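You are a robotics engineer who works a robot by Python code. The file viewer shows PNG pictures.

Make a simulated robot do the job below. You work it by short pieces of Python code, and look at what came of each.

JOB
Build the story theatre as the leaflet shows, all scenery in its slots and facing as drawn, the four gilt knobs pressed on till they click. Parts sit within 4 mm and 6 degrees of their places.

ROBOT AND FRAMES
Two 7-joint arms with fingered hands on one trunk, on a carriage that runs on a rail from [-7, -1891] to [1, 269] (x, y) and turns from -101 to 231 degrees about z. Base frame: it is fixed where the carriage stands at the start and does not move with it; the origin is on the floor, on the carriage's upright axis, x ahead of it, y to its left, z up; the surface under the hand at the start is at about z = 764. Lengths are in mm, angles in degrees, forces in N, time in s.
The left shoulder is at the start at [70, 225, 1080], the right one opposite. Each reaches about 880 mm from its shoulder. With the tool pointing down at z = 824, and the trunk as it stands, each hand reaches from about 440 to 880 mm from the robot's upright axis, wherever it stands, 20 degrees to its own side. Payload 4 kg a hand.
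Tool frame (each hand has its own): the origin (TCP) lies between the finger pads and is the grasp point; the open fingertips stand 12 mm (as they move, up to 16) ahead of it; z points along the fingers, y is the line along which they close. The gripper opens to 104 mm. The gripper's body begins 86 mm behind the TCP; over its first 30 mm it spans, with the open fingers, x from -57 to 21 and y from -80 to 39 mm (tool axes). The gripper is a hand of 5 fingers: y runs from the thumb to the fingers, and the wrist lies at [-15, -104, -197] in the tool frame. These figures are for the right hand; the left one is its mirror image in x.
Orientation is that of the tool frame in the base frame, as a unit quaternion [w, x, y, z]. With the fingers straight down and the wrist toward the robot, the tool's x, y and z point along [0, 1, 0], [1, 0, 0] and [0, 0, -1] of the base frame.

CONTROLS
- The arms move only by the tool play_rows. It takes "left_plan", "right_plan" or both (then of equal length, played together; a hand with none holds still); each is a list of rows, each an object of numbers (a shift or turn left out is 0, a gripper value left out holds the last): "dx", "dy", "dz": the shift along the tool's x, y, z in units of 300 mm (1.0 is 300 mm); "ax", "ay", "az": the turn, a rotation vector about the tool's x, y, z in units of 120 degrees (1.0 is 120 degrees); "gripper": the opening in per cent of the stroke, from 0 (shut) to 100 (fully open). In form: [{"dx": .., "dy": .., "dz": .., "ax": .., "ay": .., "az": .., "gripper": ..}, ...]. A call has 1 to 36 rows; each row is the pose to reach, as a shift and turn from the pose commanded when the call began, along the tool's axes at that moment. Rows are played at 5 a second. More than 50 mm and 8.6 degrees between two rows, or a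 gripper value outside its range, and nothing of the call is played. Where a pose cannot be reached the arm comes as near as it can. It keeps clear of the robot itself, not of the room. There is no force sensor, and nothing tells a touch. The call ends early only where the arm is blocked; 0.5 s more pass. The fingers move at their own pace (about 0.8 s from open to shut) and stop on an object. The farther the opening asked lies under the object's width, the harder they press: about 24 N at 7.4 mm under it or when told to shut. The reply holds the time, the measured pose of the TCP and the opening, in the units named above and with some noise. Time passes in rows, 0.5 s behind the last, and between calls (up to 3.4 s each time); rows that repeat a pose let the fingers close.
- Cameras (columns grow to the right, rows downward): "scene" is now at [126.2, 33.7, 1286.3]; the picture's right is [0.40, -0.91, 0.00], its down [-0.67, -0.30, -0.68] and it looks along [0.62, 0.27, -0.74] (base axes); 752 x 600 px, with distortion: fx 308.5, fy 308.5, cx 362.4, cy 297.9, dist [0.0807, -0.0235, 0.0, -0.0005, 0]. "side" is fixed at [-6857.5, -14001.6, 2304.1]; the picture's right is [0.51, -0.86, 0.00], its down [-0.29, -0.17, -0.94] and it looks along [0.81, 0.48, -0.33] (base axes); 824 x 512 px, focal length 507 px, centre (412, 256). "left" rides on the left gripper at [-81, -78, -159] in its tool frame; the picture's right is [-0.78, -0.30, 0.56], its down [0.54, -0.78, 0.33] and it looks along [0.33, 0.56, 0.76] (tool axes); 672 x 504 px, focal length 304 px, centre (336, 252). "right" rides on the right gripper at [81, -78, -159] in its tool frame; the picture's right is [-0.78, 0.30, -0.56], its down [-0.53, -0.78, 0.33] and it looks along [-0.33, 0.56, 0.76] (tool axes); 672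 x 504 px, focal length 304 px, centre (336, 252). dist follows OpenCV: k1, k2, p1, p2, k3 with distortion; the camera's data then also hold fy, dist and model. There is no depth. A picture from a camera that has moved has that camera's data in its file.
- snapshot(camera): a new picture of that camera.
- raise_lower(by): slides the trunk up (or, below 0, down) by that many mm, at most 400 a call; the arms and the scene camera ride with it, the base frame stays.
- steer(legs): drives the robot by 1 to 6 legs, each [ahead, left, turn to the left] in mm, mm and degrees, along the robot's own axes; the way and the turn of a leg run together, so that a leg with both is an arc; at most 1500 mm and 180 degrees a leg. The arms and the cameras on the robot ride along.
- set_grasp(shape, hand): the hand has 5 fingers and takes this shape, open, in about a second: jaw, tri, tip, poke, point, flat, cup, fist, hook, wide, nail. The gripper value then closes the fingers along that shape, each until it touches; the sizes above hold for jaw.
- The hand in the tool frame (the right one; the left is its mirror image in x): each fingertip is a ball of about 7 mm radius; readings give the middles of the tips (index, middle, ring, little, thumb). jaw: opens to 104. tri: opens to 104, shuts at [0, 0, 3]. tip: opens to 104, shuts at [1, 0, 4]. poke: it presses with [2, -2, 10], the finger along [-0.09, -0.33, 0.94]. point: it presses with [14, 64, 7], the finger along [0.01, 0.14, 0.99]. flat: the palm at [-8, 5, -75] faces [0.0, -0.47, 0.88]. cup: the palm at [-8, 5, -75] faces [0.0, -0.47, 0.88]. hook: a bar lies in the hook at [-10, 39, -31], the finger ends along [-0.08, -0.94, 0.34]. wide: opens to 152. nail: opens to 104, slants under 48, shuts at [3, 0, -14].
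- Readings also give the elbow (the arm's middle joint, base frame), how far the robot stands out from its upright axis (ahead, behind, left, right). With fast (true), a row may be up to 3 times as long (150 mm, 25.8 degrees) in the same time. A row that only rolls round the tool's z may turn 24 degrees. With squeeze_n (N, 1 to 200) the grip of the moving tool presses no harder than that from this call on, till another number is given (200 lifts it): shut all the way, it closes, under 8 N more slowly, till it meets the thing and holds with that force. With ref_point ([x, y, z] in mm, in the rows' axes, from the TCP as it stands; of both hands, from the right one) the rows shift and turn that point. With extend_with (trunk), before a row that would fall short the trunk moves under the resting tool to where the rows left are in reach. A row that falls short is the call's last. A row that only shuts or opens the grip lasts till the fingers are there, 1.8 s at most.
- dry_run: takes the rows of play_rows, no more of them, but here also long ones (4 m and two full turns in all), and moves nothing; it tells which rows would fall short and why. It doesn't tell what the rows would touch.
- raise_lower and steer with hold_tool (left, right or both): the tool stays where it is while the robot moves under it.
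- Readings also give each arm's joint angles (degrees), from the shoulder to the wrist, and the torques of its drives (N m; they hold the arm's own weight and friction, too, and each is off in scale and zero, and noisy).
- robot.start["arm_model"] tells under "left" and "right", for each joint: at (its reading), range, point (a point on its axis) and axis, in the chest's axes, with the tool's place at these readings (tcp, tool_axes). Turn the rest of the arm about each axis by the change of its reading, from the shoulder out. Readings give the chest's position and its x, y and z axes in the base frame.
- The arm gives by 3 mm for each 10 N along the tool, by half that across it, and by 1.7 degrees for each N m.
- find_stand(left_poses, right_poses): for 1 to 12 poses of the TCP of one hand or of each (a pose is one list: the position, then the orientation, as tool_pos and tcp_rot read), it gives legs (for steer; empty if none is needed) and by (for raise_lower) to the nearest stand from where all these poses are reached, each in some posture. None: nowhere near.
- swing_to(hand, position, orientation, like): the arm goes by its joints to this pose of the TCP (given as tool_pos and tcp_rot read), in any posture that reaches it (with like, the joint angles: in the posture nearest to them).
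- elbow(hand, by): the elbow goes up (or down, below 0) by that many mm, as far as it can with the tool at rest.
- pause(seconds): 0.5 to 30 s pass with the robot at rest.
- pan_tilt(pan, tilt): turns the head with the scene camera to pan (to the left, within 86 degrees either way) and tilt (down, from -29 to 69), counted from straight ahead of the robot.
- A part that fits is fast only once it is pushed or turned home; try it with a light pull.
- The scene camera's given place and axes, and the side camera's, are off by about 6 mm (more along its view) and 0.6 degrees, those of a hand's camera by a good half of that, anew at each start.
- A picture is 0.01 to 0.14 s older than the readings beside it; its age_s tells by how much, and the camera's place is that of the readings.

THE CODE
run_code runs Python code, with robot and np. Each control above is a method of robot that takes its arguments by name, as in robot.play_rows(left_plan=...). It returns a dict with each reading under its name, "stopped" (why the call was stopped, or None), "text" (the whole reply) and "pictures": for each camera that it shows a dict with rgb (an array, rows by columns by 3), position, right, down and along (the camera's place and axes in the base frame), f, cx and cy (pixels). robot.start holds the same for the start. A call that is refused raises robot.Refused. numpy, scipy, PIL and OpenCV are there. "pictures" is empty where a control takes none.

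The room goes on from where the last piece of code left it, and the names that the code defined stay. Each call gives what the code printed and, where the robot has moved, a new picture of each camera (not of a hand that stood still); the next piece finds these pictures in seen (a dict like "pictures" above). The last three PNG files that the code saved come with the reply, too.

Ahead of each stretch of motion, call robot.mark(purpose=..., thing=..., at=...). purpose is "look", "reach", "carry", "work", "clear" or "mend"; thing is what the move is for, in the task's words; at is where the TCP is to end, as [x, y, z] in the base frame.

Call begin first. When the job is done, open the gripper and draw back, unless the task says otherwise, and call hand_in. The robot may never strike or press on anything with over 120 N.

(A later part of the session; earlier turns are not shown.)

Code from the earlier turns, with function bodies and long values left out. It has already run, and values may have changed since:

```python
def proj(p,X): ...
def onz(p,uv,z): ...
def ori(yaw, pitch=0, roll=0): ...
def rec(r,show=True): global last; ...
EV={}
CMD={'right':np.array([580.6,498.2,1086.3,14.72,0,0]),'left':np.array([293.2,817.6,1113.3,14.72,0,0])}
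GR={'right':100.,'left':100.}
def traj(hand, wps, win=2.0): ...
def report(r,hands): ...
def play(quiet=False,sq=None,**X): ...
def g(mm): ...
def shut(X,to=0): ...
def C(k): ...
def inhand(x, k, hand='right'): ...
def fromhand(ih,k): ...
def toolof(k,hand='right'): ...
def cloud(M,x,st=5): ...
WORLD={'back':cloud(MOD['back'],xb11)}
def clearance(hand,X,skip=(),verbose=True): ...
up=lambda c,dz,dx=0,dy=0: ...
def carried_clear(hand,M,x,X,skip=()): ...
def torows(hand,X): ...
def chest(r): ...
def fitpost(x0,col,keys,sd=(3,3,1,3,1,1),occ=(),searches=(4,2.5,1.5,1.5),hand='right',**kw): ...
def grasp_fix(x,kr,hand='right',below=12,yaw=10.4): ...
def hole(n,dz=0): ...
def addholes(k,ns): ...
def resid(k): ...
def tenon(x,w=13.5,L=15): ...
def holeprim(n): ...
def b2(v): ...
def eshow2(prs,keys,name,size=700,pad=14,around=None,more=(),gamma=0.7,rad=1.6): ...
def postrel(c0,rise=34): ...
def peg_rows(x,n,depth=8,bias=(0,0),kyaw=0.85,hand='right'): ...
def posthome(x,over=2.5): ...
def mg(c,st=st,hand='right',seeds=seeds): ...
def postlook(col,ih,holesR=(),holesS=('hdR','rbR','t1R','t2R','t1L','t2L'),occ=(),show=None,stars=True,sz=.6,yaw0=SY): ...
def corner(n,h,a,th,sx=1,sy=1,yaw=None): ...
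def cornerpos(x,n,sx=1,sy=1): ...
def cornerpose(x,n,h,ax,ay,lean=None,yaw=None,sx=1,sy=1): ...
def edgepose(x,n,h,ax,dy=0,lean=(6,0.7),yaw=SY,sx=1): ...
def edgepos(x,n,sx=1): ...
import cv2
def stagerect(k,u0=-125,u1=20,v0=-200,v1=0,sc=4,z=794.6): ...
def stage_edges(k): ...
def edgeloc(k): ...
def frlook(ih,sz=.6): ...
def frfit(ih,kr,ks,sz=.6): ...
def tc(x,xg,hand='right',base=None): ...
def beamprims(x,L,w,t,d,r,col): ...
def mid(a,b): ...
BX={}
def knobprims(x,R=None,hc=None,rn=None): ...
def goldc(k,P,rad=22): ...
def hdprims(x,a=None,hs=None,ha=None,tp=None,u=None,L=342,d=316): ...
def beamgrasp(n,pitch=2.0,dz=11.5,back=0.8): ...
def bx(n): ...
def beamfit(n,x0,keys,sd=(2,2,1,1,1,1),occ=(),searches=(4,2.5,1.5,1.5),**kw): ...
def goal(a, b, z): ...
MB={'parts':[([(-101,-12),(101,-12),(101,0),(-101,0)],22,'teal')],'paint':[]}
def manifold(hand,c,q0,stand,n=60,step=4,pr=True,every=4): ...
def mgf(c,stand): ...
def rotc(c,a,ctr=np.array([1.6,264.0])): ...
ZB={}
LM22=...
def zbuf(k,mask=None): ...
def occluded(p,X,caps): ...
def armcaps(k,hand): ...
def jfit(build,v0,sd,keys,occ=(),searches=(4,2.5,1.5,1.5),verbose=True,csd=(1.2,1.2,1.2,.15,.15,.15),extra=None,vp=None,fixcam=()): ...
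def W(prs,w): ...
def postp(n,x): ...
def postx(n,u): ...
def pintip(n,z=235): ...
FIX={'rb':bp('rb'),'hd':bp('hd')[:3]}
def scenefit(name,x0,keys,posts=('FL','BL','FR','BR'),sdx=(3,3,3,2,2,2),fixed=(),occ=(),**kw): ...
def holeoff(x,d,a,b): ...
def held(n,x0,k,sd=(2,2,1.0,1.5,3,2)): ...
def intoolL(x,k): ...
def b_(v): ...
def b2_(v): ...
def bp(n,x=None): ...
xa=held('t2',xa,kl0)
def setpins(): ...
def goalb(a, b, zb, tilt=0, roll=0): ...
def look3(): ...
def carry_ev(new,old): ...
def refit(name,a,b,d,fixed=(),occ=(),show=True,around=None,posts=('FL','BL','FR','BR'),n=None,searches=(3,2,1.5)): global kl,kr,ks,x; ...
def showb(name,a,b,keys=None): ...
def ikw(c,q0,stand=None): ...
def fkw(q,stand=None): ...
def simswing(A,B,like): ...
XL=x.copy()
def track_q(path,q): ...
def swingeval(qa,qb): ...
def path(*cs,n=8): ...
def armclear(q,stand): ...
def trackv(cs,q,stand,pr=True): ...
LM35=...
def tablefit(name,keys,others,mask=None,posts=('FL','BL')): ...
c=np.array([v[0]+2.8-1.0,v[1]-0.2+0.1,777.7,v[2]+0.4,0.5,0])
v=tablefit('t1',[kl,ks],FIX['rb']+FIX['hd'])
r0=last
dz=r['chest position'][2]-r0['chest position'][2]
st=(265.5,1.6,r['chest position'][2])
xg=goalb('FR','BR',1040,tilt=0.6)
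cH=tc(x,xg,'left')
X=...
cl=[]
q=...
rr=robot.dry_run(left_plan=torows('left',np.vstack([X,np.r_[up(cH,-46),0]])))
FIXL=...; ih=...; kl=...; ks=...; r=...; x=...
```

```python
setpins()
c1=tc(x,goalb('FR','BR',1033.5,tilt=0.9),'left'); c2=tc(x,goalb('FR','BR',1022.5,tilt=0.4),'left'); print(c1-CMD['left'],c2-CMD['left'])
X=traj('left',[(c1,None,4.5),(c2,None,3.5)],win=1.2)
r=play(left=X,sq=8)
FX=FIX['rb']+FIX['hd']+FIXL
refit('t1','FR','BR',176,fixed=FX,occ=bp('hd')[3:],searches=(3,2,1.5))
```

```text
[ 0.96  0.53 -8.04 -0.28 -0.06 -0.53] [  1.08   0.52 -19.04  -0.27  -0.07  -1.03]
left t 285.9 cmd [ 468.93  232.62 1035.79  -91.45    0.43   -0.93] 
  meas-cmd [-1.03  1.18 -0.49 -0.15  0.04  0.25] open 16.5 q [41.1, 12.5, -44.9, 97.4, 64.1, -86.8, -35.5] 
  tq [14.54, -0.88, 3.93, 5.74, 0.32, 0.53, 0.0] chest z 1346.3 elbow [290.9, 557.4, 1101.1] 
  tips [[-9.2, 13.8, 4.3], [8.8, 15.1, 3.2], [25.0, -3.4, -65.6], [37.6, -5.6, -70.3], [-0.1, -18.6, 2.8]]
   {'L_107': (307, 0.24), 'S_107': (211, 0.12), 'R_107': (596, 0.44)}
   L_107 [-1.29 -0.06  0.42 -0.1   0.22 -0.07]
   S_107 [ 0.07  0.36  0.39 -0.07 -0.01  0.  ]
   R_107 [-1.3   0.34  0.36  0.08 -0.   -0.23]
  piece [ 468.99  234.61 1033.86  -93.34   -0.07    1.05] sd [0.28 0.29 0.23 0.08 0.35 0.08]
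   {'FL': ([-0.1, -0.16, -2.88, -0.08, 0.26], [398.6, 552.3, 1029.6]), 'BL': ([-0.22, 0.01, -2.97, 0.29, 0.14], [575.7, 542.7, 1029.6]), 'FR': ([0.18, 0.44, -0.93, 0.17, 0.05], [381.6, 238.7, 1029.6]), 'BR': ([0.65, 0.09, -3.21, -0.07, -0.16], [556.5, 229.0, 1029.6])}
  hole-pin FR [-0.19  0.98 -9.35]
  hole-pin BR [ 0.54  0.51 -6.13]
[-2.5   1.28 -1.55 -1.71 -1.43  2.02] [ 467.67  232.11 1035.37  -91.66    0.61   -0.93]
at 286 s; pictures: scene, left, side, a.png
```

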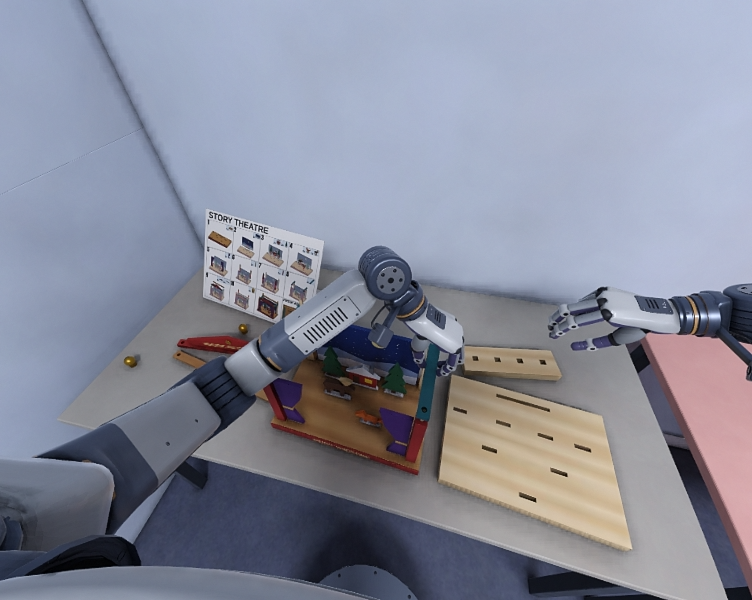

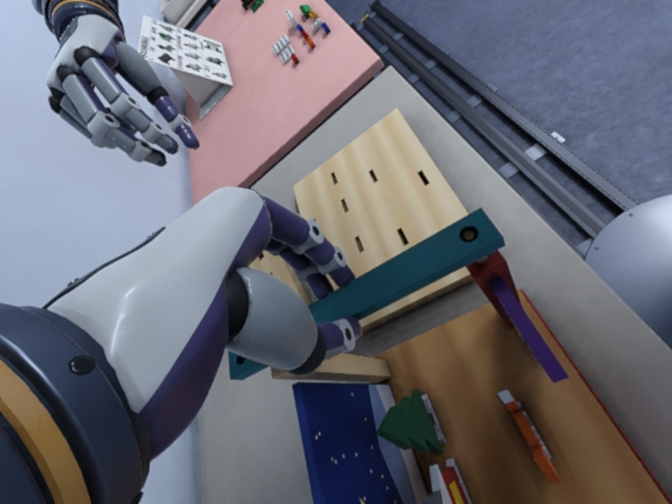

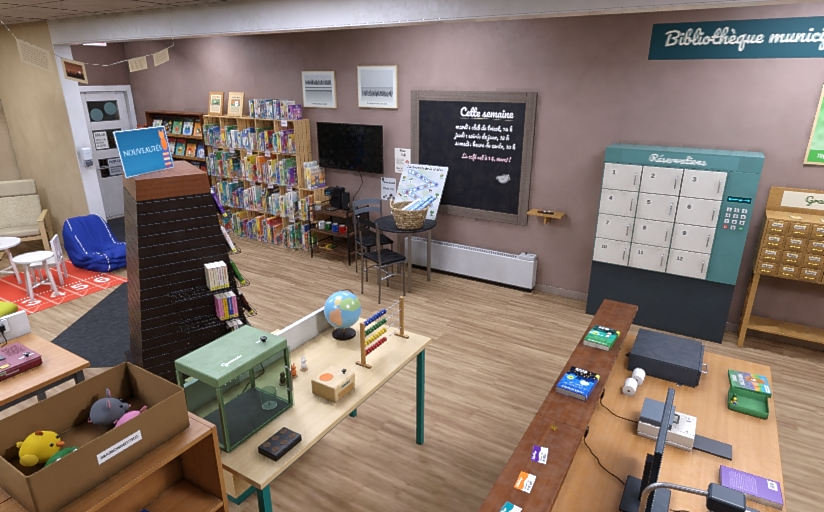

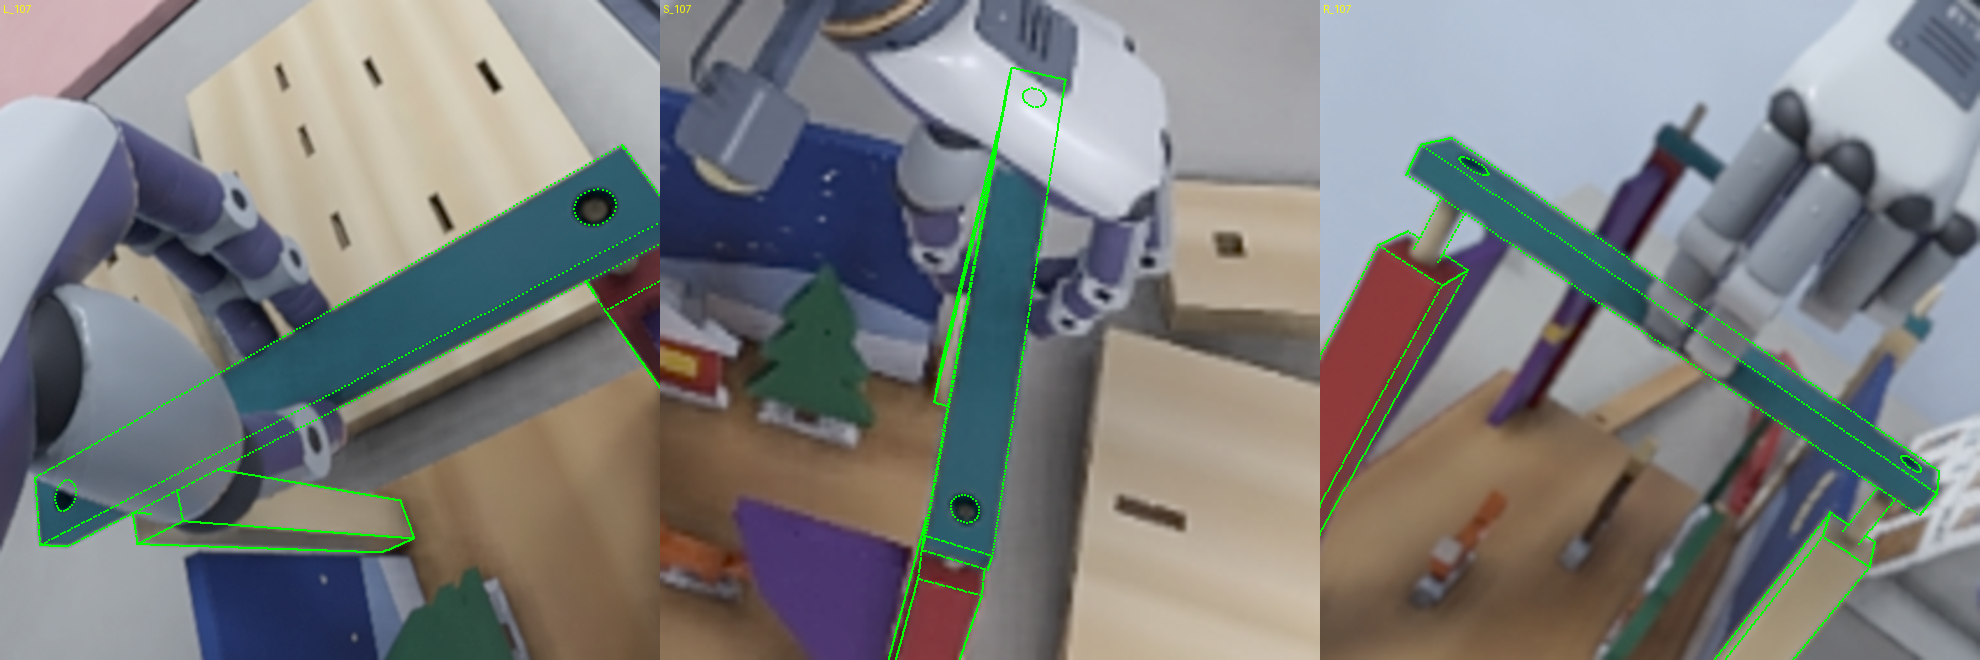

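```python
xg=np.r_[468.7,233.7,1006.0,-93.3,0,0]
c=tc(x,xg,'left'); print(c-CMD['left'])
X=traj('left',[(up(c,4),None,7),(c,None,3)],win=1.2)
r=play(left=X,sq=8)
refit('t1','FR','BR',176,fixed=FX,occ=bp('hd')[3:],searches=(2.5,1.5))
```

```text
[ -0.26  -0.92 -27.86   0.05  -0.1   -1.05]
left t 287.3 cmd [ 468.67  231.7  1007.92  -91.4     0.33   -1.97] 
  meas-cmd [-1.17  0.7  -0.72 -0.2  -0.07  0.26] open 16.6 q [39.3, 12.3, -46.0, 94.5, 63.5, -84.6, -37.9] 
  tq [14.52, -1.23, 4.1, 5.71, 0.35, 0.39, 0.12] chest z 1346.3 elbow [285.5, 558.2, 1097.9] 
  tips [[-9.2, 13.8, 4.3], [8.8, 15.1, 3.2], [25.0, -3.4, -65.6], [37.6, -5.6, -70.3], [-0.1, -18.6, 2.8]]
   {'L_108': (278, 0.3), 'S_108': (228, 0.13), 'R_108': (534, 0.42)}
   L_108 [-2.36  0.03  1.6  -0.04  0.11  0.03]
   S_108 [ 0.49  0.58  0.28 -0.08  0.01 -0.01]
   R_108 [-0.91  0.12  1.88 -0.02  0.12 -0.27]
  piece [ 468.45  233.47 1006.47  -93.55   -0.5    -0.1 ] sd [0.28 0.28 0.21 0.08 0.42 0.1 ]
   {'FL': ([-0.04, -0.16, -2.99, -0.05, 0.22], [398.8, 552.5, 1029.6]), 'BL': ([-0.03, 0.02, -3.06, 0.21, -0.05], [575.6, 543.5, 1029.6]), 'FR': ([0.13, 0.42, -1.32, 0.15, 0.03], [381.4, 238.8, 1029.6]), 'BR': ([0.72, 0.01, -3.39, 0.08, -0.06], [557.2, 228.4, 1029.6])}
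  hole-pin FR [ -0.85   0.03 -34.98]
  hole-pin BR [ -0.93  -0.51 -35.27]
[-2.64  1.27 -1.42 -1.86 -2.04  2.  ] [ 467.15  230.82 1007.87  -91.76    0.4    -2.04]
at 287 s; pictures: scene, left, side, a.png
```

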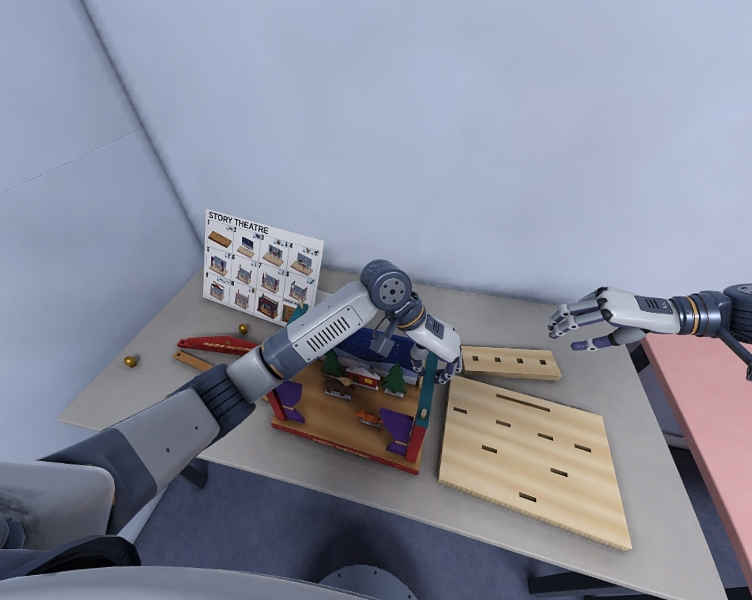

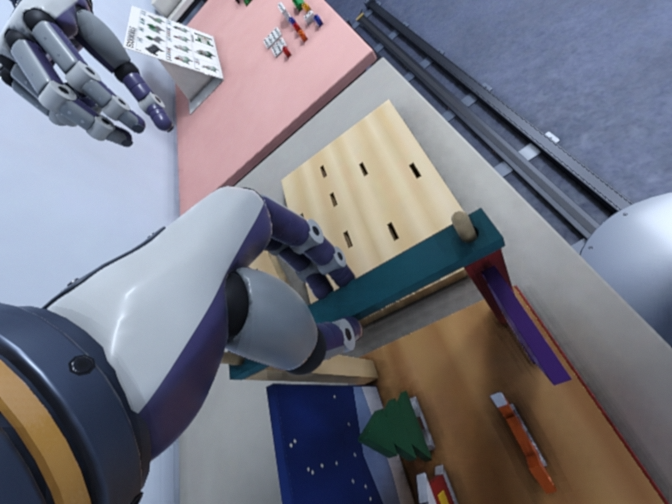

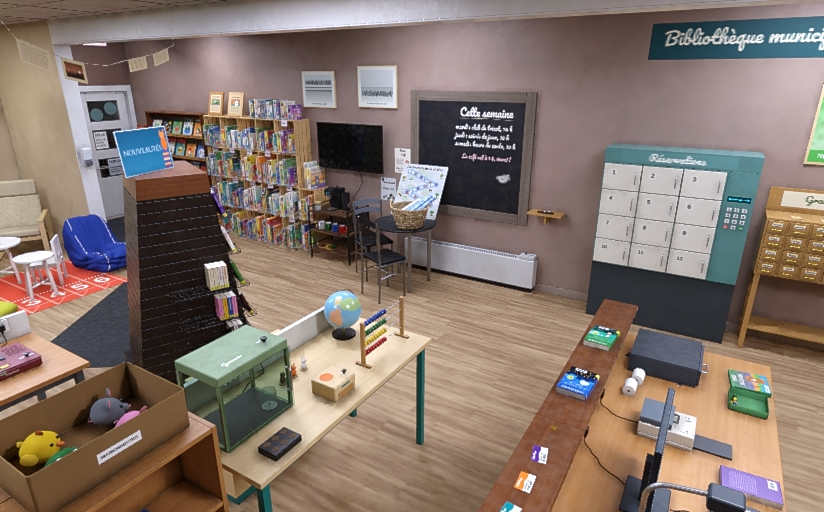

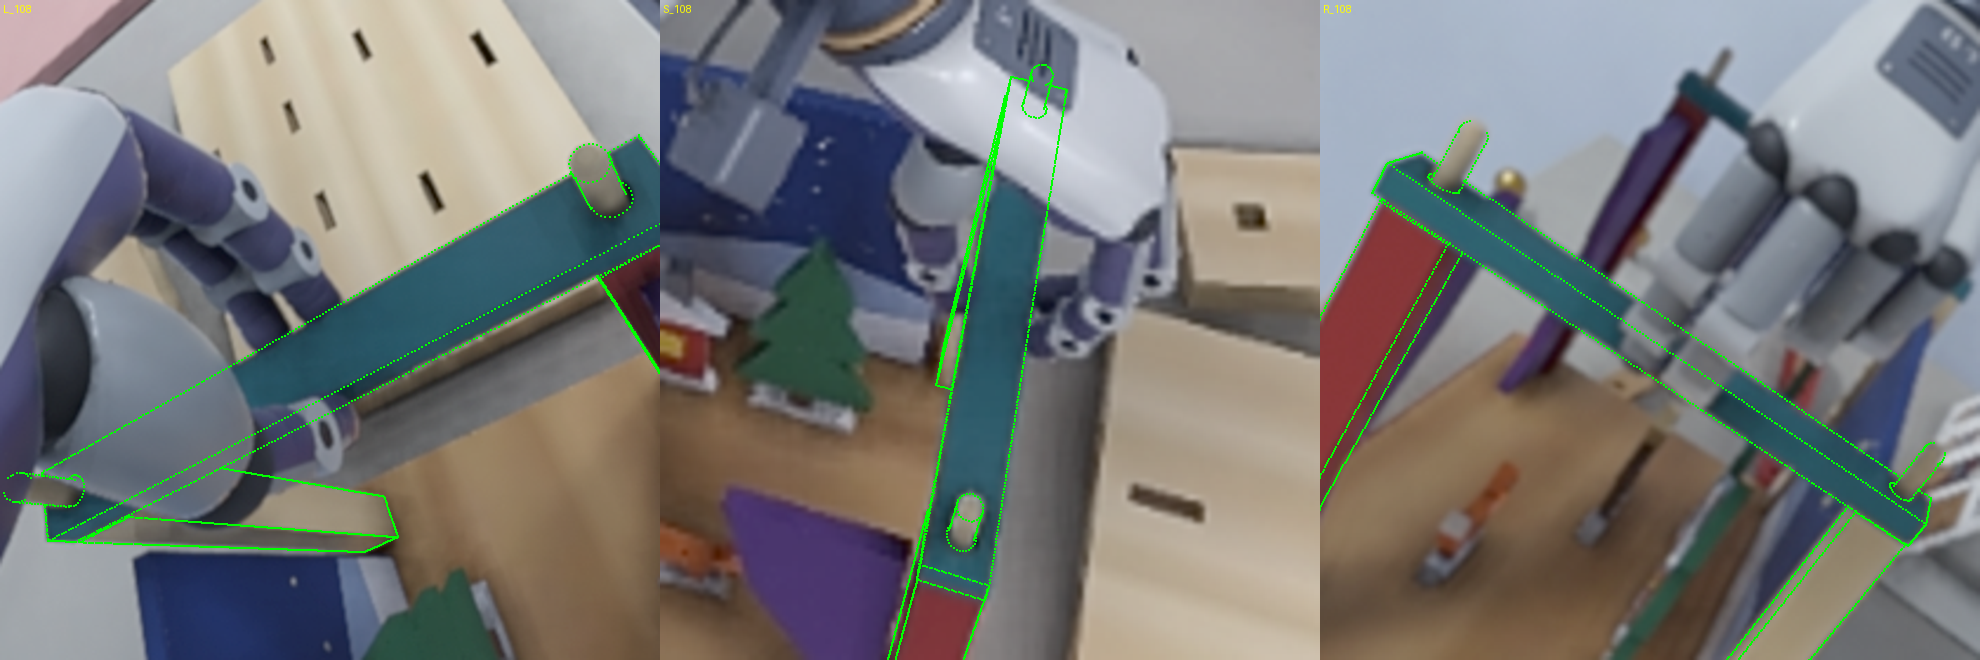

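```python
XR=x.copy(); WORLD['bR']=cloud(MB,XR,6)
c0=CMD['left'].copy(); b=BX['rb']
def grip_for(b,dy=0.0,pitch=0.5,z=777.7):
    T=ori(b[3],0,0); return np.r_[np.array([b[0],b[1],z])+T[:,1]*1.9+T[:,0]*dy,b[3]+0.8,pitch,0]
Grb=grip_for(b)
X0=np.array([np.r_[up(c0,1.0),g(34)]]); GR0=GR['left']; GR['left']=g(34)
X=np.vstack([X0,traj('left',[(up(c0,52),None,28),(np.r_[480,450,1080,-58,0.5,0],None,44),(np.r_[480,640,1075,-25,0.5,0],None,44),(np.r_[478,755,960,-11,0.5,0],None,44),(up(Grb,26),g(32),36)],win=2.2)]); GR['left']=GR0
print(np.round(X,1)); clearance('left',X[3:])
q=np.array(last['left_joint angles']); cl=[]
for a in X: q,e,m=ikw(a,q); cl.append((round(armclear(q,st)),round(m)))
print(cl,np.round(q))
rr=robot.dry_run(left_plan=torows('left',X)); print(rr['text'])
if 'every row' in rr['text'] and min(a for a,b_ in cl)>40:
    robot.mark(purpose='clear',thing='teal side beam',at=[float(v) for v in up(c0,52)[:3]])
    robot.mark(purpose='reach',thing='rear beam',at=[float(v) for v in Grb[:3]])
    r=play(left=X,sq=8)
    kl,ks,kr=look3(); zbuf(kl,LM35)
    FT=bp('t2',XL)+bp('t1',XR)
    v=tablefit('rb',[kl,ks],FIX['hd']+FT)
    eshow2(jfit.prs,[kl,ks],'a.png',size=900,around=[(440,600,776),(500,930,776),(570,600,776)],pad=20,rad=1)
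```

```text
[[ 468.7  231.7 1008.9  -91.4    0.3   -2.    32.7]
 [ 468.7  231.7 1014.3  -91.4    0.3   -2.    32.7]
 [ 468.7  231.9 1032.1  -91.4    0.3   -2.    32.7]
 [ 469.3  243.6 1052.4  -89.6    0.3   -1.9   32.7]
 [ 470.8  273.2 1063.5  -85.     0.4   -1.6   32.7]
 [ 473.   315.4 1067.6  -78.6    0.4   -1.2   32.7]
 [ 475.2  358.1 1071.5  -72.1    0.4   -0.8   32.7]
 [ 477.4  400.7 1075.5  -65.5    0.5   -0.4   32.7]
 [ 479.2  443.4 1078.3  -58.8    0.5   -0.1   32.7]
 [ 479.9  486.1 1078.9  -51.7    0.5   -0.    32.7]
 [ 480.   529.  1077.9  -44.3    0.5    0.    32.7]
 [ 480.   571.8 1076.8  -36.8    0.5    0.    32.7]
 [ 480.   613.7 1073.5  -29.7    0.5    0.    32.7]
 [ 479.7  650.8 1058.9  -24.     0.5    0.    32.7]
 [ 479.3  682.7 1032.3  -19.8    0.5    0.    32.7]
 [ 478.7  713.  1002.   -16.1    0.5    0.    32.7]
 [ 478.3  739.7  971.1  -12.9    0.5    0.    32.6]
 [ 478.1  755.6  938.3  -11.2    0.5    0.    32.4]
 [ 478.   761.3  903.7  -10.8    0.5    0.    32. ]
 [ 478.1  765.2  868.9  -10.7    0.5    0.    31.6]
 [ 478.1  769.   834.8  -10.6    0.5    0.    31.2]
 [ 478.1  771.6  811.9  -10.6    0.5    0.    30.9]
 [ 478.1  772.5  803.7  -10.5    0.5    0.    30.8]]
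clearance (mm,row,part): {}
[(57, 30), (57, 30), (59, 28), (62, 26), (68, 26), (79, 26), (95, 27), (113, 28), (133, 28), (152, 27), (170, 27), (188, 27), (203, 29), (208, 32), (205, 35), (201, 40), (200, 45), (196, 51), (189, 56), (180, 61), (175, 65), (174, 63), (174, 63)] [  1.  40.   2.  70.  63. -45. -38.]
every row is in reach
left fingertips at the last pose, as now bent (base frame): [[490.0, 761.0, 800.0], [494.0, 779.0, 801.0], [478.0, 798.0, 870.0], [478.0, 810.0, 874.0], [460.0, 776.0, 800.0]]
left t 292.4 cmd [478.11 772.53 803.7  -10.53   0.5    0.  ] 
  meas-cmd [ 0.49  0.07  1.5  -0.02  0.07 -0.03] open 32.1 q [1.3, 38.9, 2.8, 70.0, 62.8, -45.5, -38.4] 
  tq [7.54, 12.12, 4.39, 5.79, 0.1, 0.58, 0.15] chest z 1347.0 elbow [85.6, 706.2, 1085.3] 
  tips [[-9.7, 22.4, 4.5], [8.8, 24.3, 4.3], [24.6, -7.1, -56.5], [37.7, -8.0, -61.0], [-0.2, -24.1, 2.9]]
   {'L_109': (303, 0.25), 'S_109': (383, 0.14)}
   L_109 [-0.97 -0.89  1.87  0.03 -0.02  0.15]
   S_109 [ 0.1  -0.55  0.86  0.01  0.03 -0.03]
rb [476.39 772.94 -11.3 ] was [476.25 772.91 -11.33] tool [479.6  771.74 803.44 -10.38   0.57  -0.  ] tool-cmd [ 1.49 -0.8  -0.26  0.15  0.07 -0.  ]
at 292 s; pictures: scene, left, side, a.png
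```

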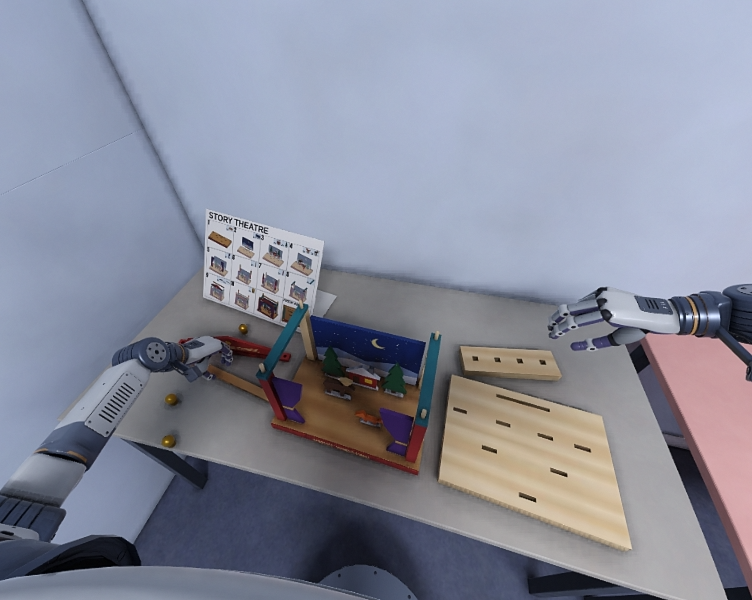

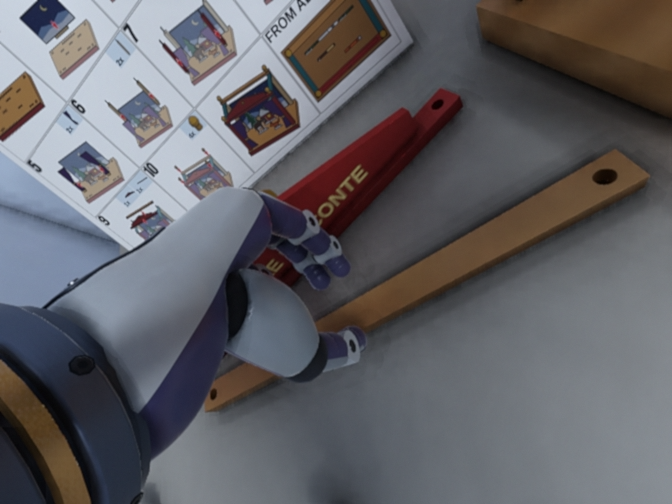

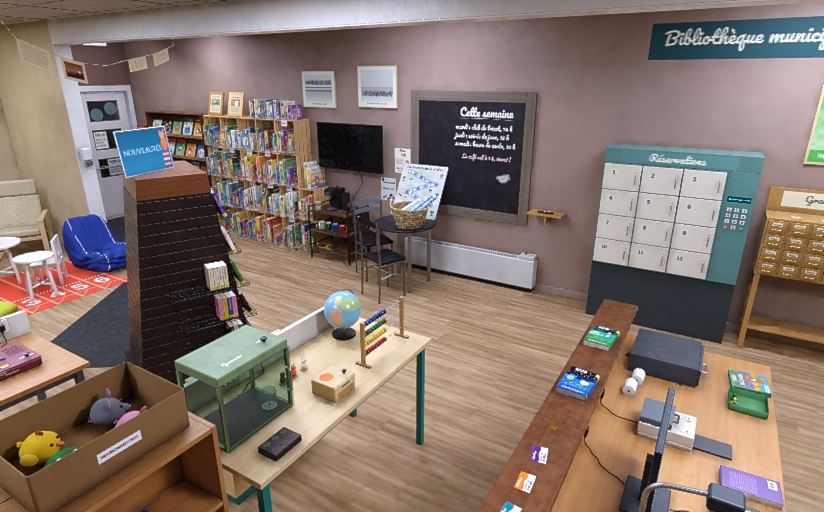

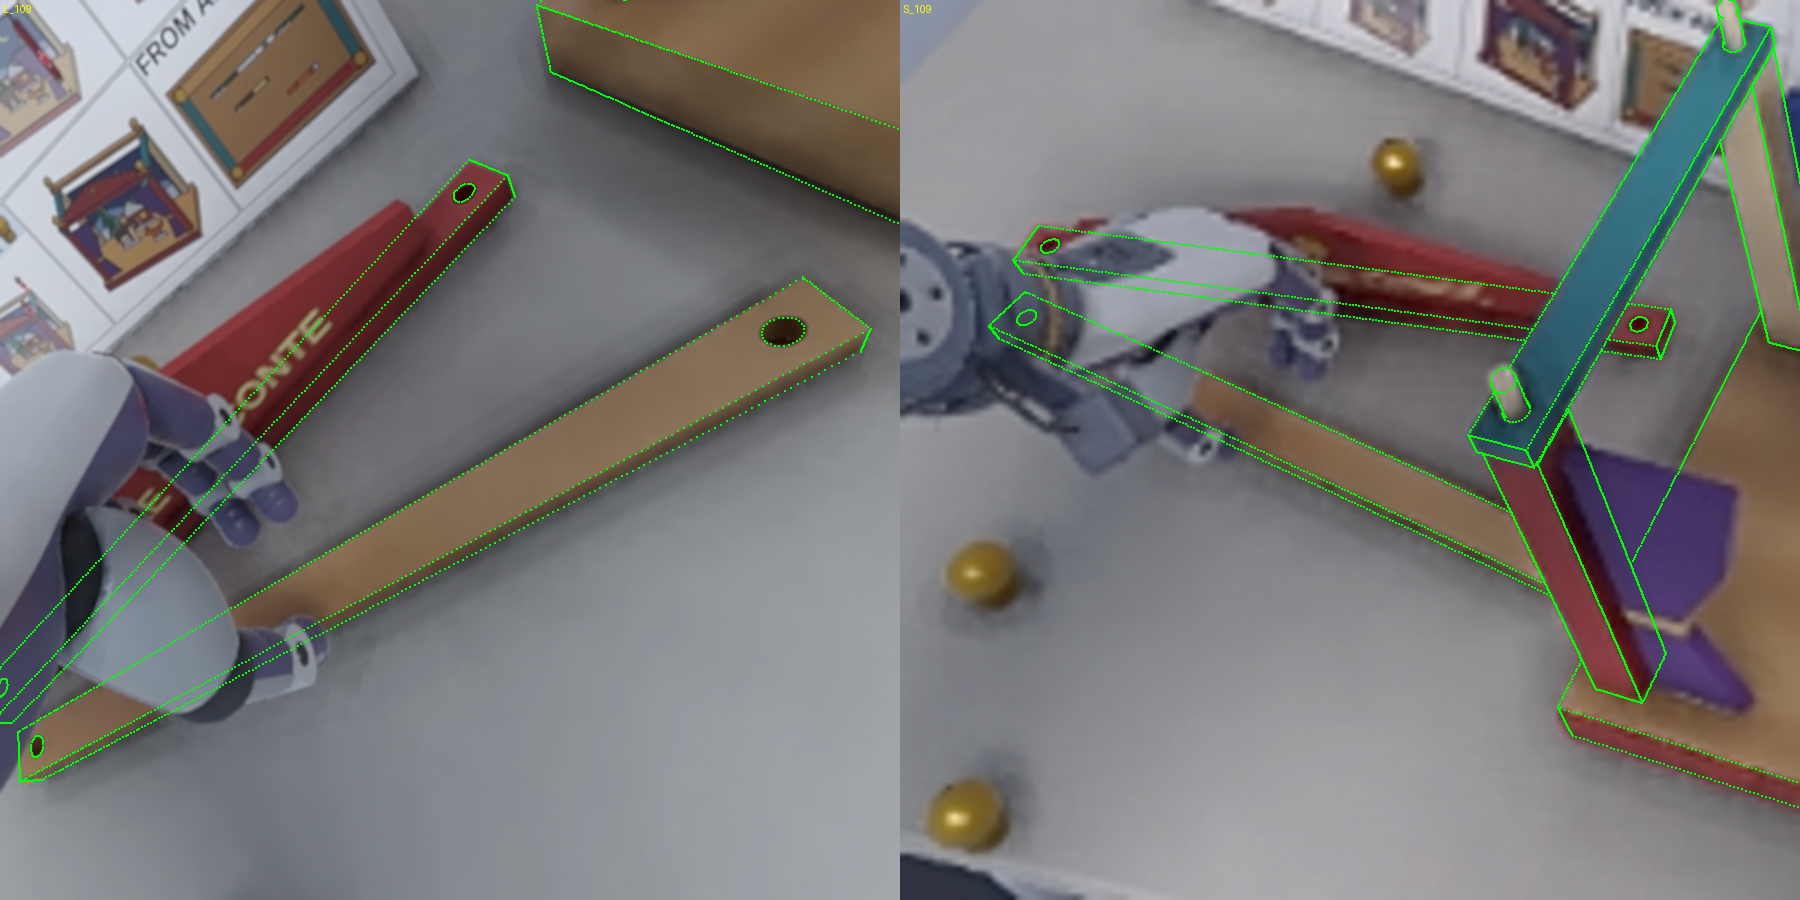

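```python
BX['rb'][[0,1,3]]=v
c=CMD['left'].copy(); c[:3]+=[-0.5,0.7,-26.0]
X=shut(traj('left',[(c,None,10)],win=1.5))
r=play(left=X,sq=8)
kl,ks,kr=look3(); zbuf(kl,LM22)
v=tablefit('rb',[kl,ks],FIX['hd']+FT)
x=np.r_[v[0],v[1],776.7,v[2],0,0]; print(intoolL(x,kl)); xa=held('rb',x,kl); print(intoolL(xa,kl))
```

```text
left t 294.7 cmd [477.61 773.23 777.7  -10.53   0.5    0.  ] 
  meas-cmd [ 0.39 -0.63  0.2   0.07 -0.02  0.04] open 16.5 q [3.1, 37.0, 1.8, 64.4, 64.5, -43.0, -43.4] 
  tq [8.06, 12.11, 3.99, 5.89, 0.16, 0.47, 0.01] chest z 1347.0 elbow [95.2, 698.1, 1079.8] 
  tips [[-8.8, 13.4, 3.5], [7.8, 14.8, 4.5], [24.9, -6.9, -56.8], [36.7, -8.6, -62.8], [0.6, -19.1, 3.2]]
Traceback (most recent call last):
  File "code210", line 5, in <module>
    kl,ks,kr=look3(); zbuf(kl,LM22)
                      ~~~~^^^^^^^^^
  File "code189", line 8, in zbuf
    X=WORLD[n]; d=(X-p['position'])@p['along']; ok=d>20; uv=proj(p,X[ok]); dist=np.linalg.norm(X[ok]-p['position'],axis=1)
                                                            ~~~~^^^^^^^^^
  File "code2", line 13, in proj
    uv,_=cv2.projectPoints(Xc,np.zeros(3),np.zeros(3),Kof(p),dof(p)); return uv[:,0]
                                                                             ~~^^^^^
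TypeError: 'NoneType' object is not subscriptable
at 295 s; pictures: scene, left, side
```

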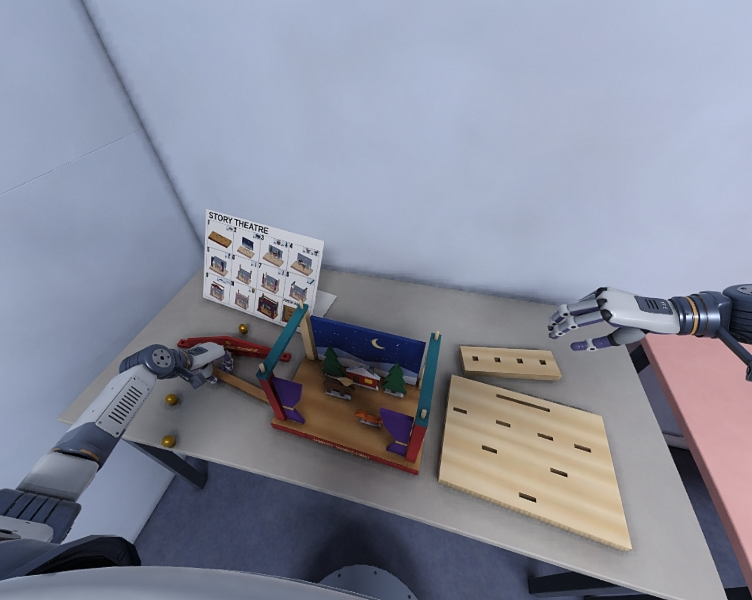

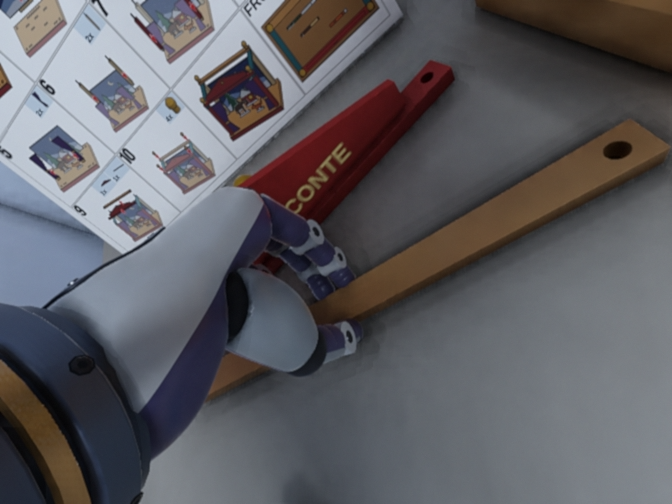

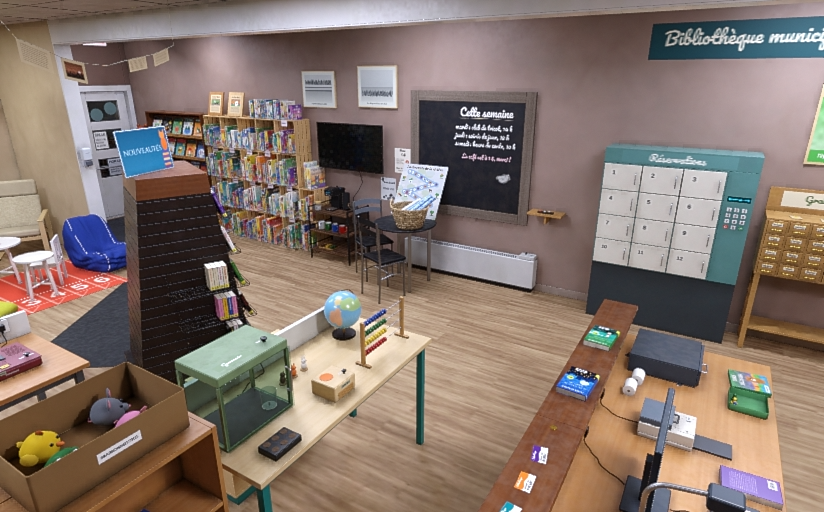

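```python
def zbuf(k,mask=None):
    p=C(k); H,W_=p['rgb'].shape[:2]; z=np.full((H,W_),1e9,np.float32)
    for n in ('back','house','treeL','treeR','fox','moose','curtL','curtR'):
        X=WORLD[n]; d=(X-p['position'])@p['along']; ok=d>20
        if not ok.any(): continue
        uv=proj(p,X[ok]); dist=np.linalg.norm(X[ok]-p['position'],axis=1)
        o=np.argsort(-dist); zz=np.full((H,W_),1e9,np.float32)
        for u,dd in zip(uv[o],dist[o]):
            if -20<u[0]<W_+20 and -20<u[1]<H+20: cv2.circle(zz,(int(round(u[0])),int(round(u[1]))),int(np.ceil(3.0*p['f']/dd+0.7)),float(dd),-1)
        z=np.minimum(z,zz)
    if mask is not None: cv2.fillPoly(z,[np.array(mask,np.int32)],0.0)
    ZB[k]=z
zbuf(kl,LM22); EV[kl]=EV['L_109'].copy()
h=onz(C(kl),np.array([[617.5,150.]]),776.7)[0]; print(h)
d=BX['rb'][:2]-h[:2]; BX['rb'][3]=np.degrees(np.arctan2(d[1],d[0]))-90; print(BX['rb'][3],np.linalg.norm(d))
v=tablefit('rb',[kl,ks],FIX['hd']+FT)
x=np.r_[v[0],v[1],776.7,v[2],0,0]; print(intoolL(x,kl)); xa=held('rb',x,kl); print(intoolL(xa,kl))
eshow2(jfit.prs,[kl],'a.png',size=1000,around=[(440,600,776),(500,930,776),(570,600,776)],pad=20,rad=1)
```

```text
[441.72 617.79 776.7 ]
-12.595551378796088 158.97903350017353
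   {'L_110': (229, 0.37), 'S_110': (393, 0.16)}
   L_110 [-0.37 -0.36  0.61 -0.08 -0.01  0.06]
   S_110 [-0.02 -0.43  0.89 -0.02  0.01 -0.02]
rb [475.26 773.23 -12.12] was [476.39 772.94 -12.6 ] tool [479.34 772.12 776.76 -10.44   0.6   -0.27] tool-cmd [ 1.72 -1.11 -0.94  0.09  0.1  -0.27]
[-4.21  0.35 -0.16 -1.68 -1.39  0.31]
   {'L_110': (147, 0.25)}
  v [475.87 773.33 775.27 -12.37  -0.57  -0.63] sd [0.28 0.26 0.65 0.11 0.39 0.26]
[-3.59  0.57 -1.58 -1.94 -1.95 -0.32]
at 295 s; pictures: a.png
```

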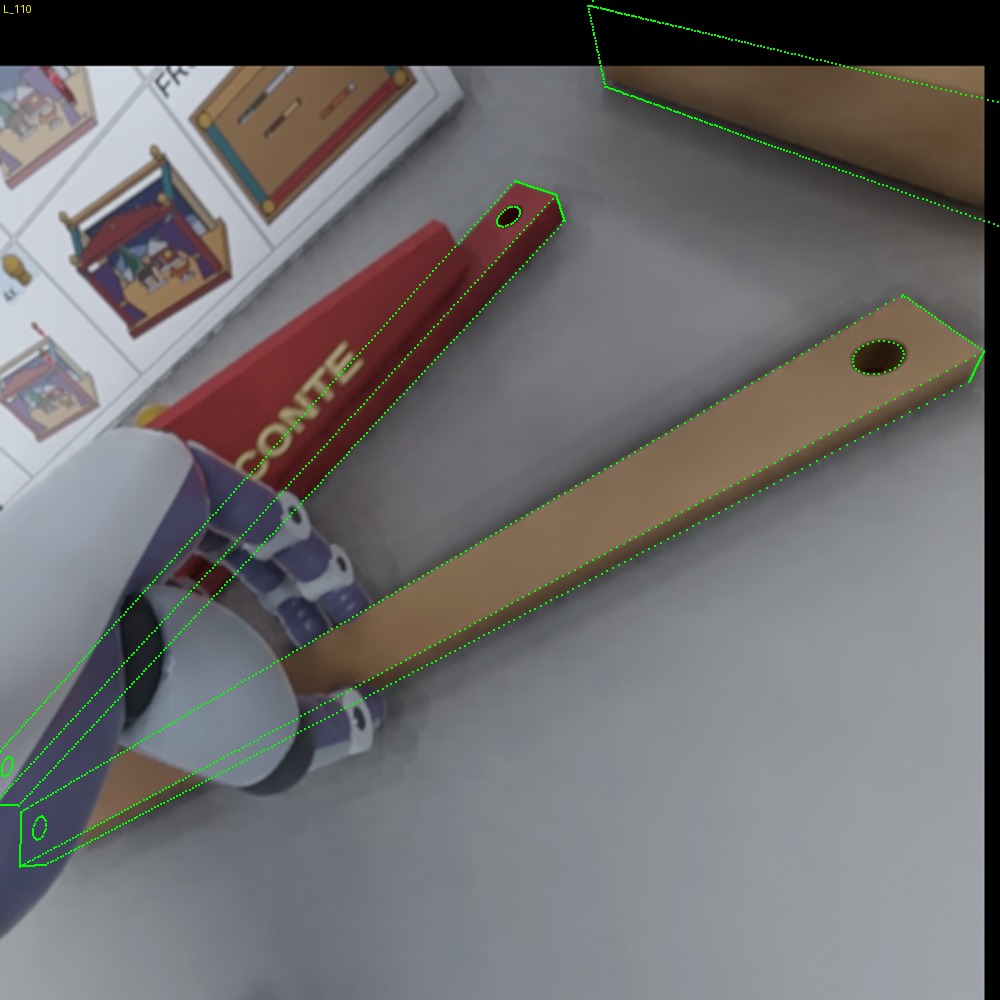

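```python
ML={'parts':[([(-171,-12),(171,-12),(171,0),(-171,0)],22,'nat')],'paint':[]}
setpins(); xg=goalb('BR','BL',1047,tilt=0.0); cH=tc(x,xg,'left'); print(xg,cH)
c0=CMD['left'].copy()
X=traj('left',[(up(c0,40),None,22),(np.r_[488,772,1060,-8,0.5,0],None,38),(np.r_[510,700,1088,-6,0.5,0],None,38),(up(cH,26,-4,45),None,40),(cH,None,16)],win=2.5)
print(np.round(X,1))
q=np.array(last['left_joint angles']); cl=[]
for a in X: q,e,m=ikw(a,q); cl.append((round(armclear(q,st)),round(m)))
print(cl,np.round(q),np.round(fkw(q)[2][3]))
clearance('left',X); cc=carried_clear('left',ML,x,X)
rr=robot.dry_run(left_plan=torows('left',np.vstack([X,np.r_[up(cH,-42),0]]))); print(rr['text'])
if 'every row' in rr['text'] and min(a for a,b in cl)>40 and min(v_[0] for v_ in cc.values())>14:
    robot.mark(purpose='carry',thing='rear beam',at=[float(v) for v in up(cH,-40)[:3]])
    ih=inhand(x,kl); r=play(left=X,sq=8)
    kl,ks,kr=look3()
    x=held('rb',fromhand(ih,kl),kl); print(intoolL(x,kl)); showb('rb','BR','BL')
```

```text
[ 566.38  385.98 1059.     -3.34    0.      0.  ] [ 568.71  386.34 1060.     -1.76    0.5     0.  ]
[[ 477.6  773.2  782.4  -10.5    0.5    0.     0. ]
 [ 477.6  773.2  795.6  -10.5    0.5    0.     0. ]
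 [ 478.1  773.2  820.6  -10.4    0.5    0.     0. ]
 [ 479.2  773.1  853.1  -10.2    0.5    0.     0. ]
 [ 480.7  772.9  890.4   -9.8    0.5    0.     0. ]
 [ 482.4  772.7  928.3   -9.4    0.5    0.     0. ]
 [ 484.   772.5  966.1   -9.     0.5    0.     0. ]
 [ 485.6  772.3 1004.    -8.6    0.5    0.     0. ]
 [ 488.4  767.6 1038.5   -8.1    0.5    0.     0. ]
 [ 494.4  750.3 1063.9   -7.4    0.5    0.     0. ]
 [ 503.5  719.9 1078.8   -6.6    0.5    0.     0. ]
 [ 512.8  683.6 1085.7   -5.8    0.5    0.     0. ]
 [ 521.1  645.4 1087.6   -5.1    0.5    0.     0. ]
 [ 529.1  606.3 1087.3   -4.5    0.5    0.     0. ]
 [ 537.   567.2 1087.    -3.9    0.5    0.     0. ]
 [ 545.   528.1 1086.7   -3.3    0.5    0.     0. ]
 [ 553.   489.1 1086.4   -2.7    0.5    0.     0. ]
 [ 560.   453.4 1085.1   -2.1    0.5    0.     0. ]
 [ 564.5  427.2 1080.9   -1.8    0.5    0.     0. ]
 [ 566.6  410.4 1073.9   -1.8    0.5    0.     0. ]
 [ 567.7  397.5 1066.4   -1.8    0.5    0.     0. ]
 [ 568.4  389.3 1061.7   -1.8    0.5    0.     0. ]
 [ 568.7  386.3 1060.    -1.8    0.5    0.     0. ]]
[(172, 60), (174, 61), (176, 63), (181, 65), (191, 59), (203, 54), (218, 51), (235, 47), (250, 45), (253, 41), (242, 38), (223, 34), (202, 31), (181, 30), (159, 28), (139, 25), (119, 22), (102, 21), (90, 20), (83, 20), (78, 21), (75, 21), (74, 21)] [ 37.  20. -38. 108.  18. -94.  39.] [ 269.  606. 1099.]
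clearance (mm,row,part): {}
carried clearance {'pBL': (17.2, 22), 'pBR': (17.2, 22)}
every row is in reach
left fingertips at the last pose, as now bent (base frame): [[582.0, 377.0, 1014.0], [583.0, 394.0, 1014.0], [561.0, 412.0, 1075.0], [561.0, 423.0, 1081.0], [549.0, 387.0, 1015.0]]
left t 299.6 cmd [ 568.71  386.34 1060.     -1.76    0.5     0.  ] 
  meas-cmd [-0.81 -0.14  0.2   0.13 -0.1   0.09] open 15.3 q [36.7, 19.5, -36.8, 108.5, 16.7, -94.6, 37.6] 
  tq [13.69, 1.3, 3.94, 5.27, -0.71, 0.53, 0.17] chest z 1346.2 elbow [268.0, 602.7, 1094.7] 
  tips [[-9.1, 13.2, 5.3], [9.3, 15.5, 4.0], [25.0, -4.4, -65.5], [37.4, -5.1, -70.2], [0.0, -18.4, 2.9]]
   {'L_111': (135, 0.24)}
  v [ 566.31  384.78 1057.78   -3.86   -0.43    0.79] sd [0.28 0.28 0.67 0.12 0.41 0.28]
[-3.28  0.72 -1.91 -2.19 -2.11  0.75]
at 300 s; pictures: scene, left, side, a.png
```

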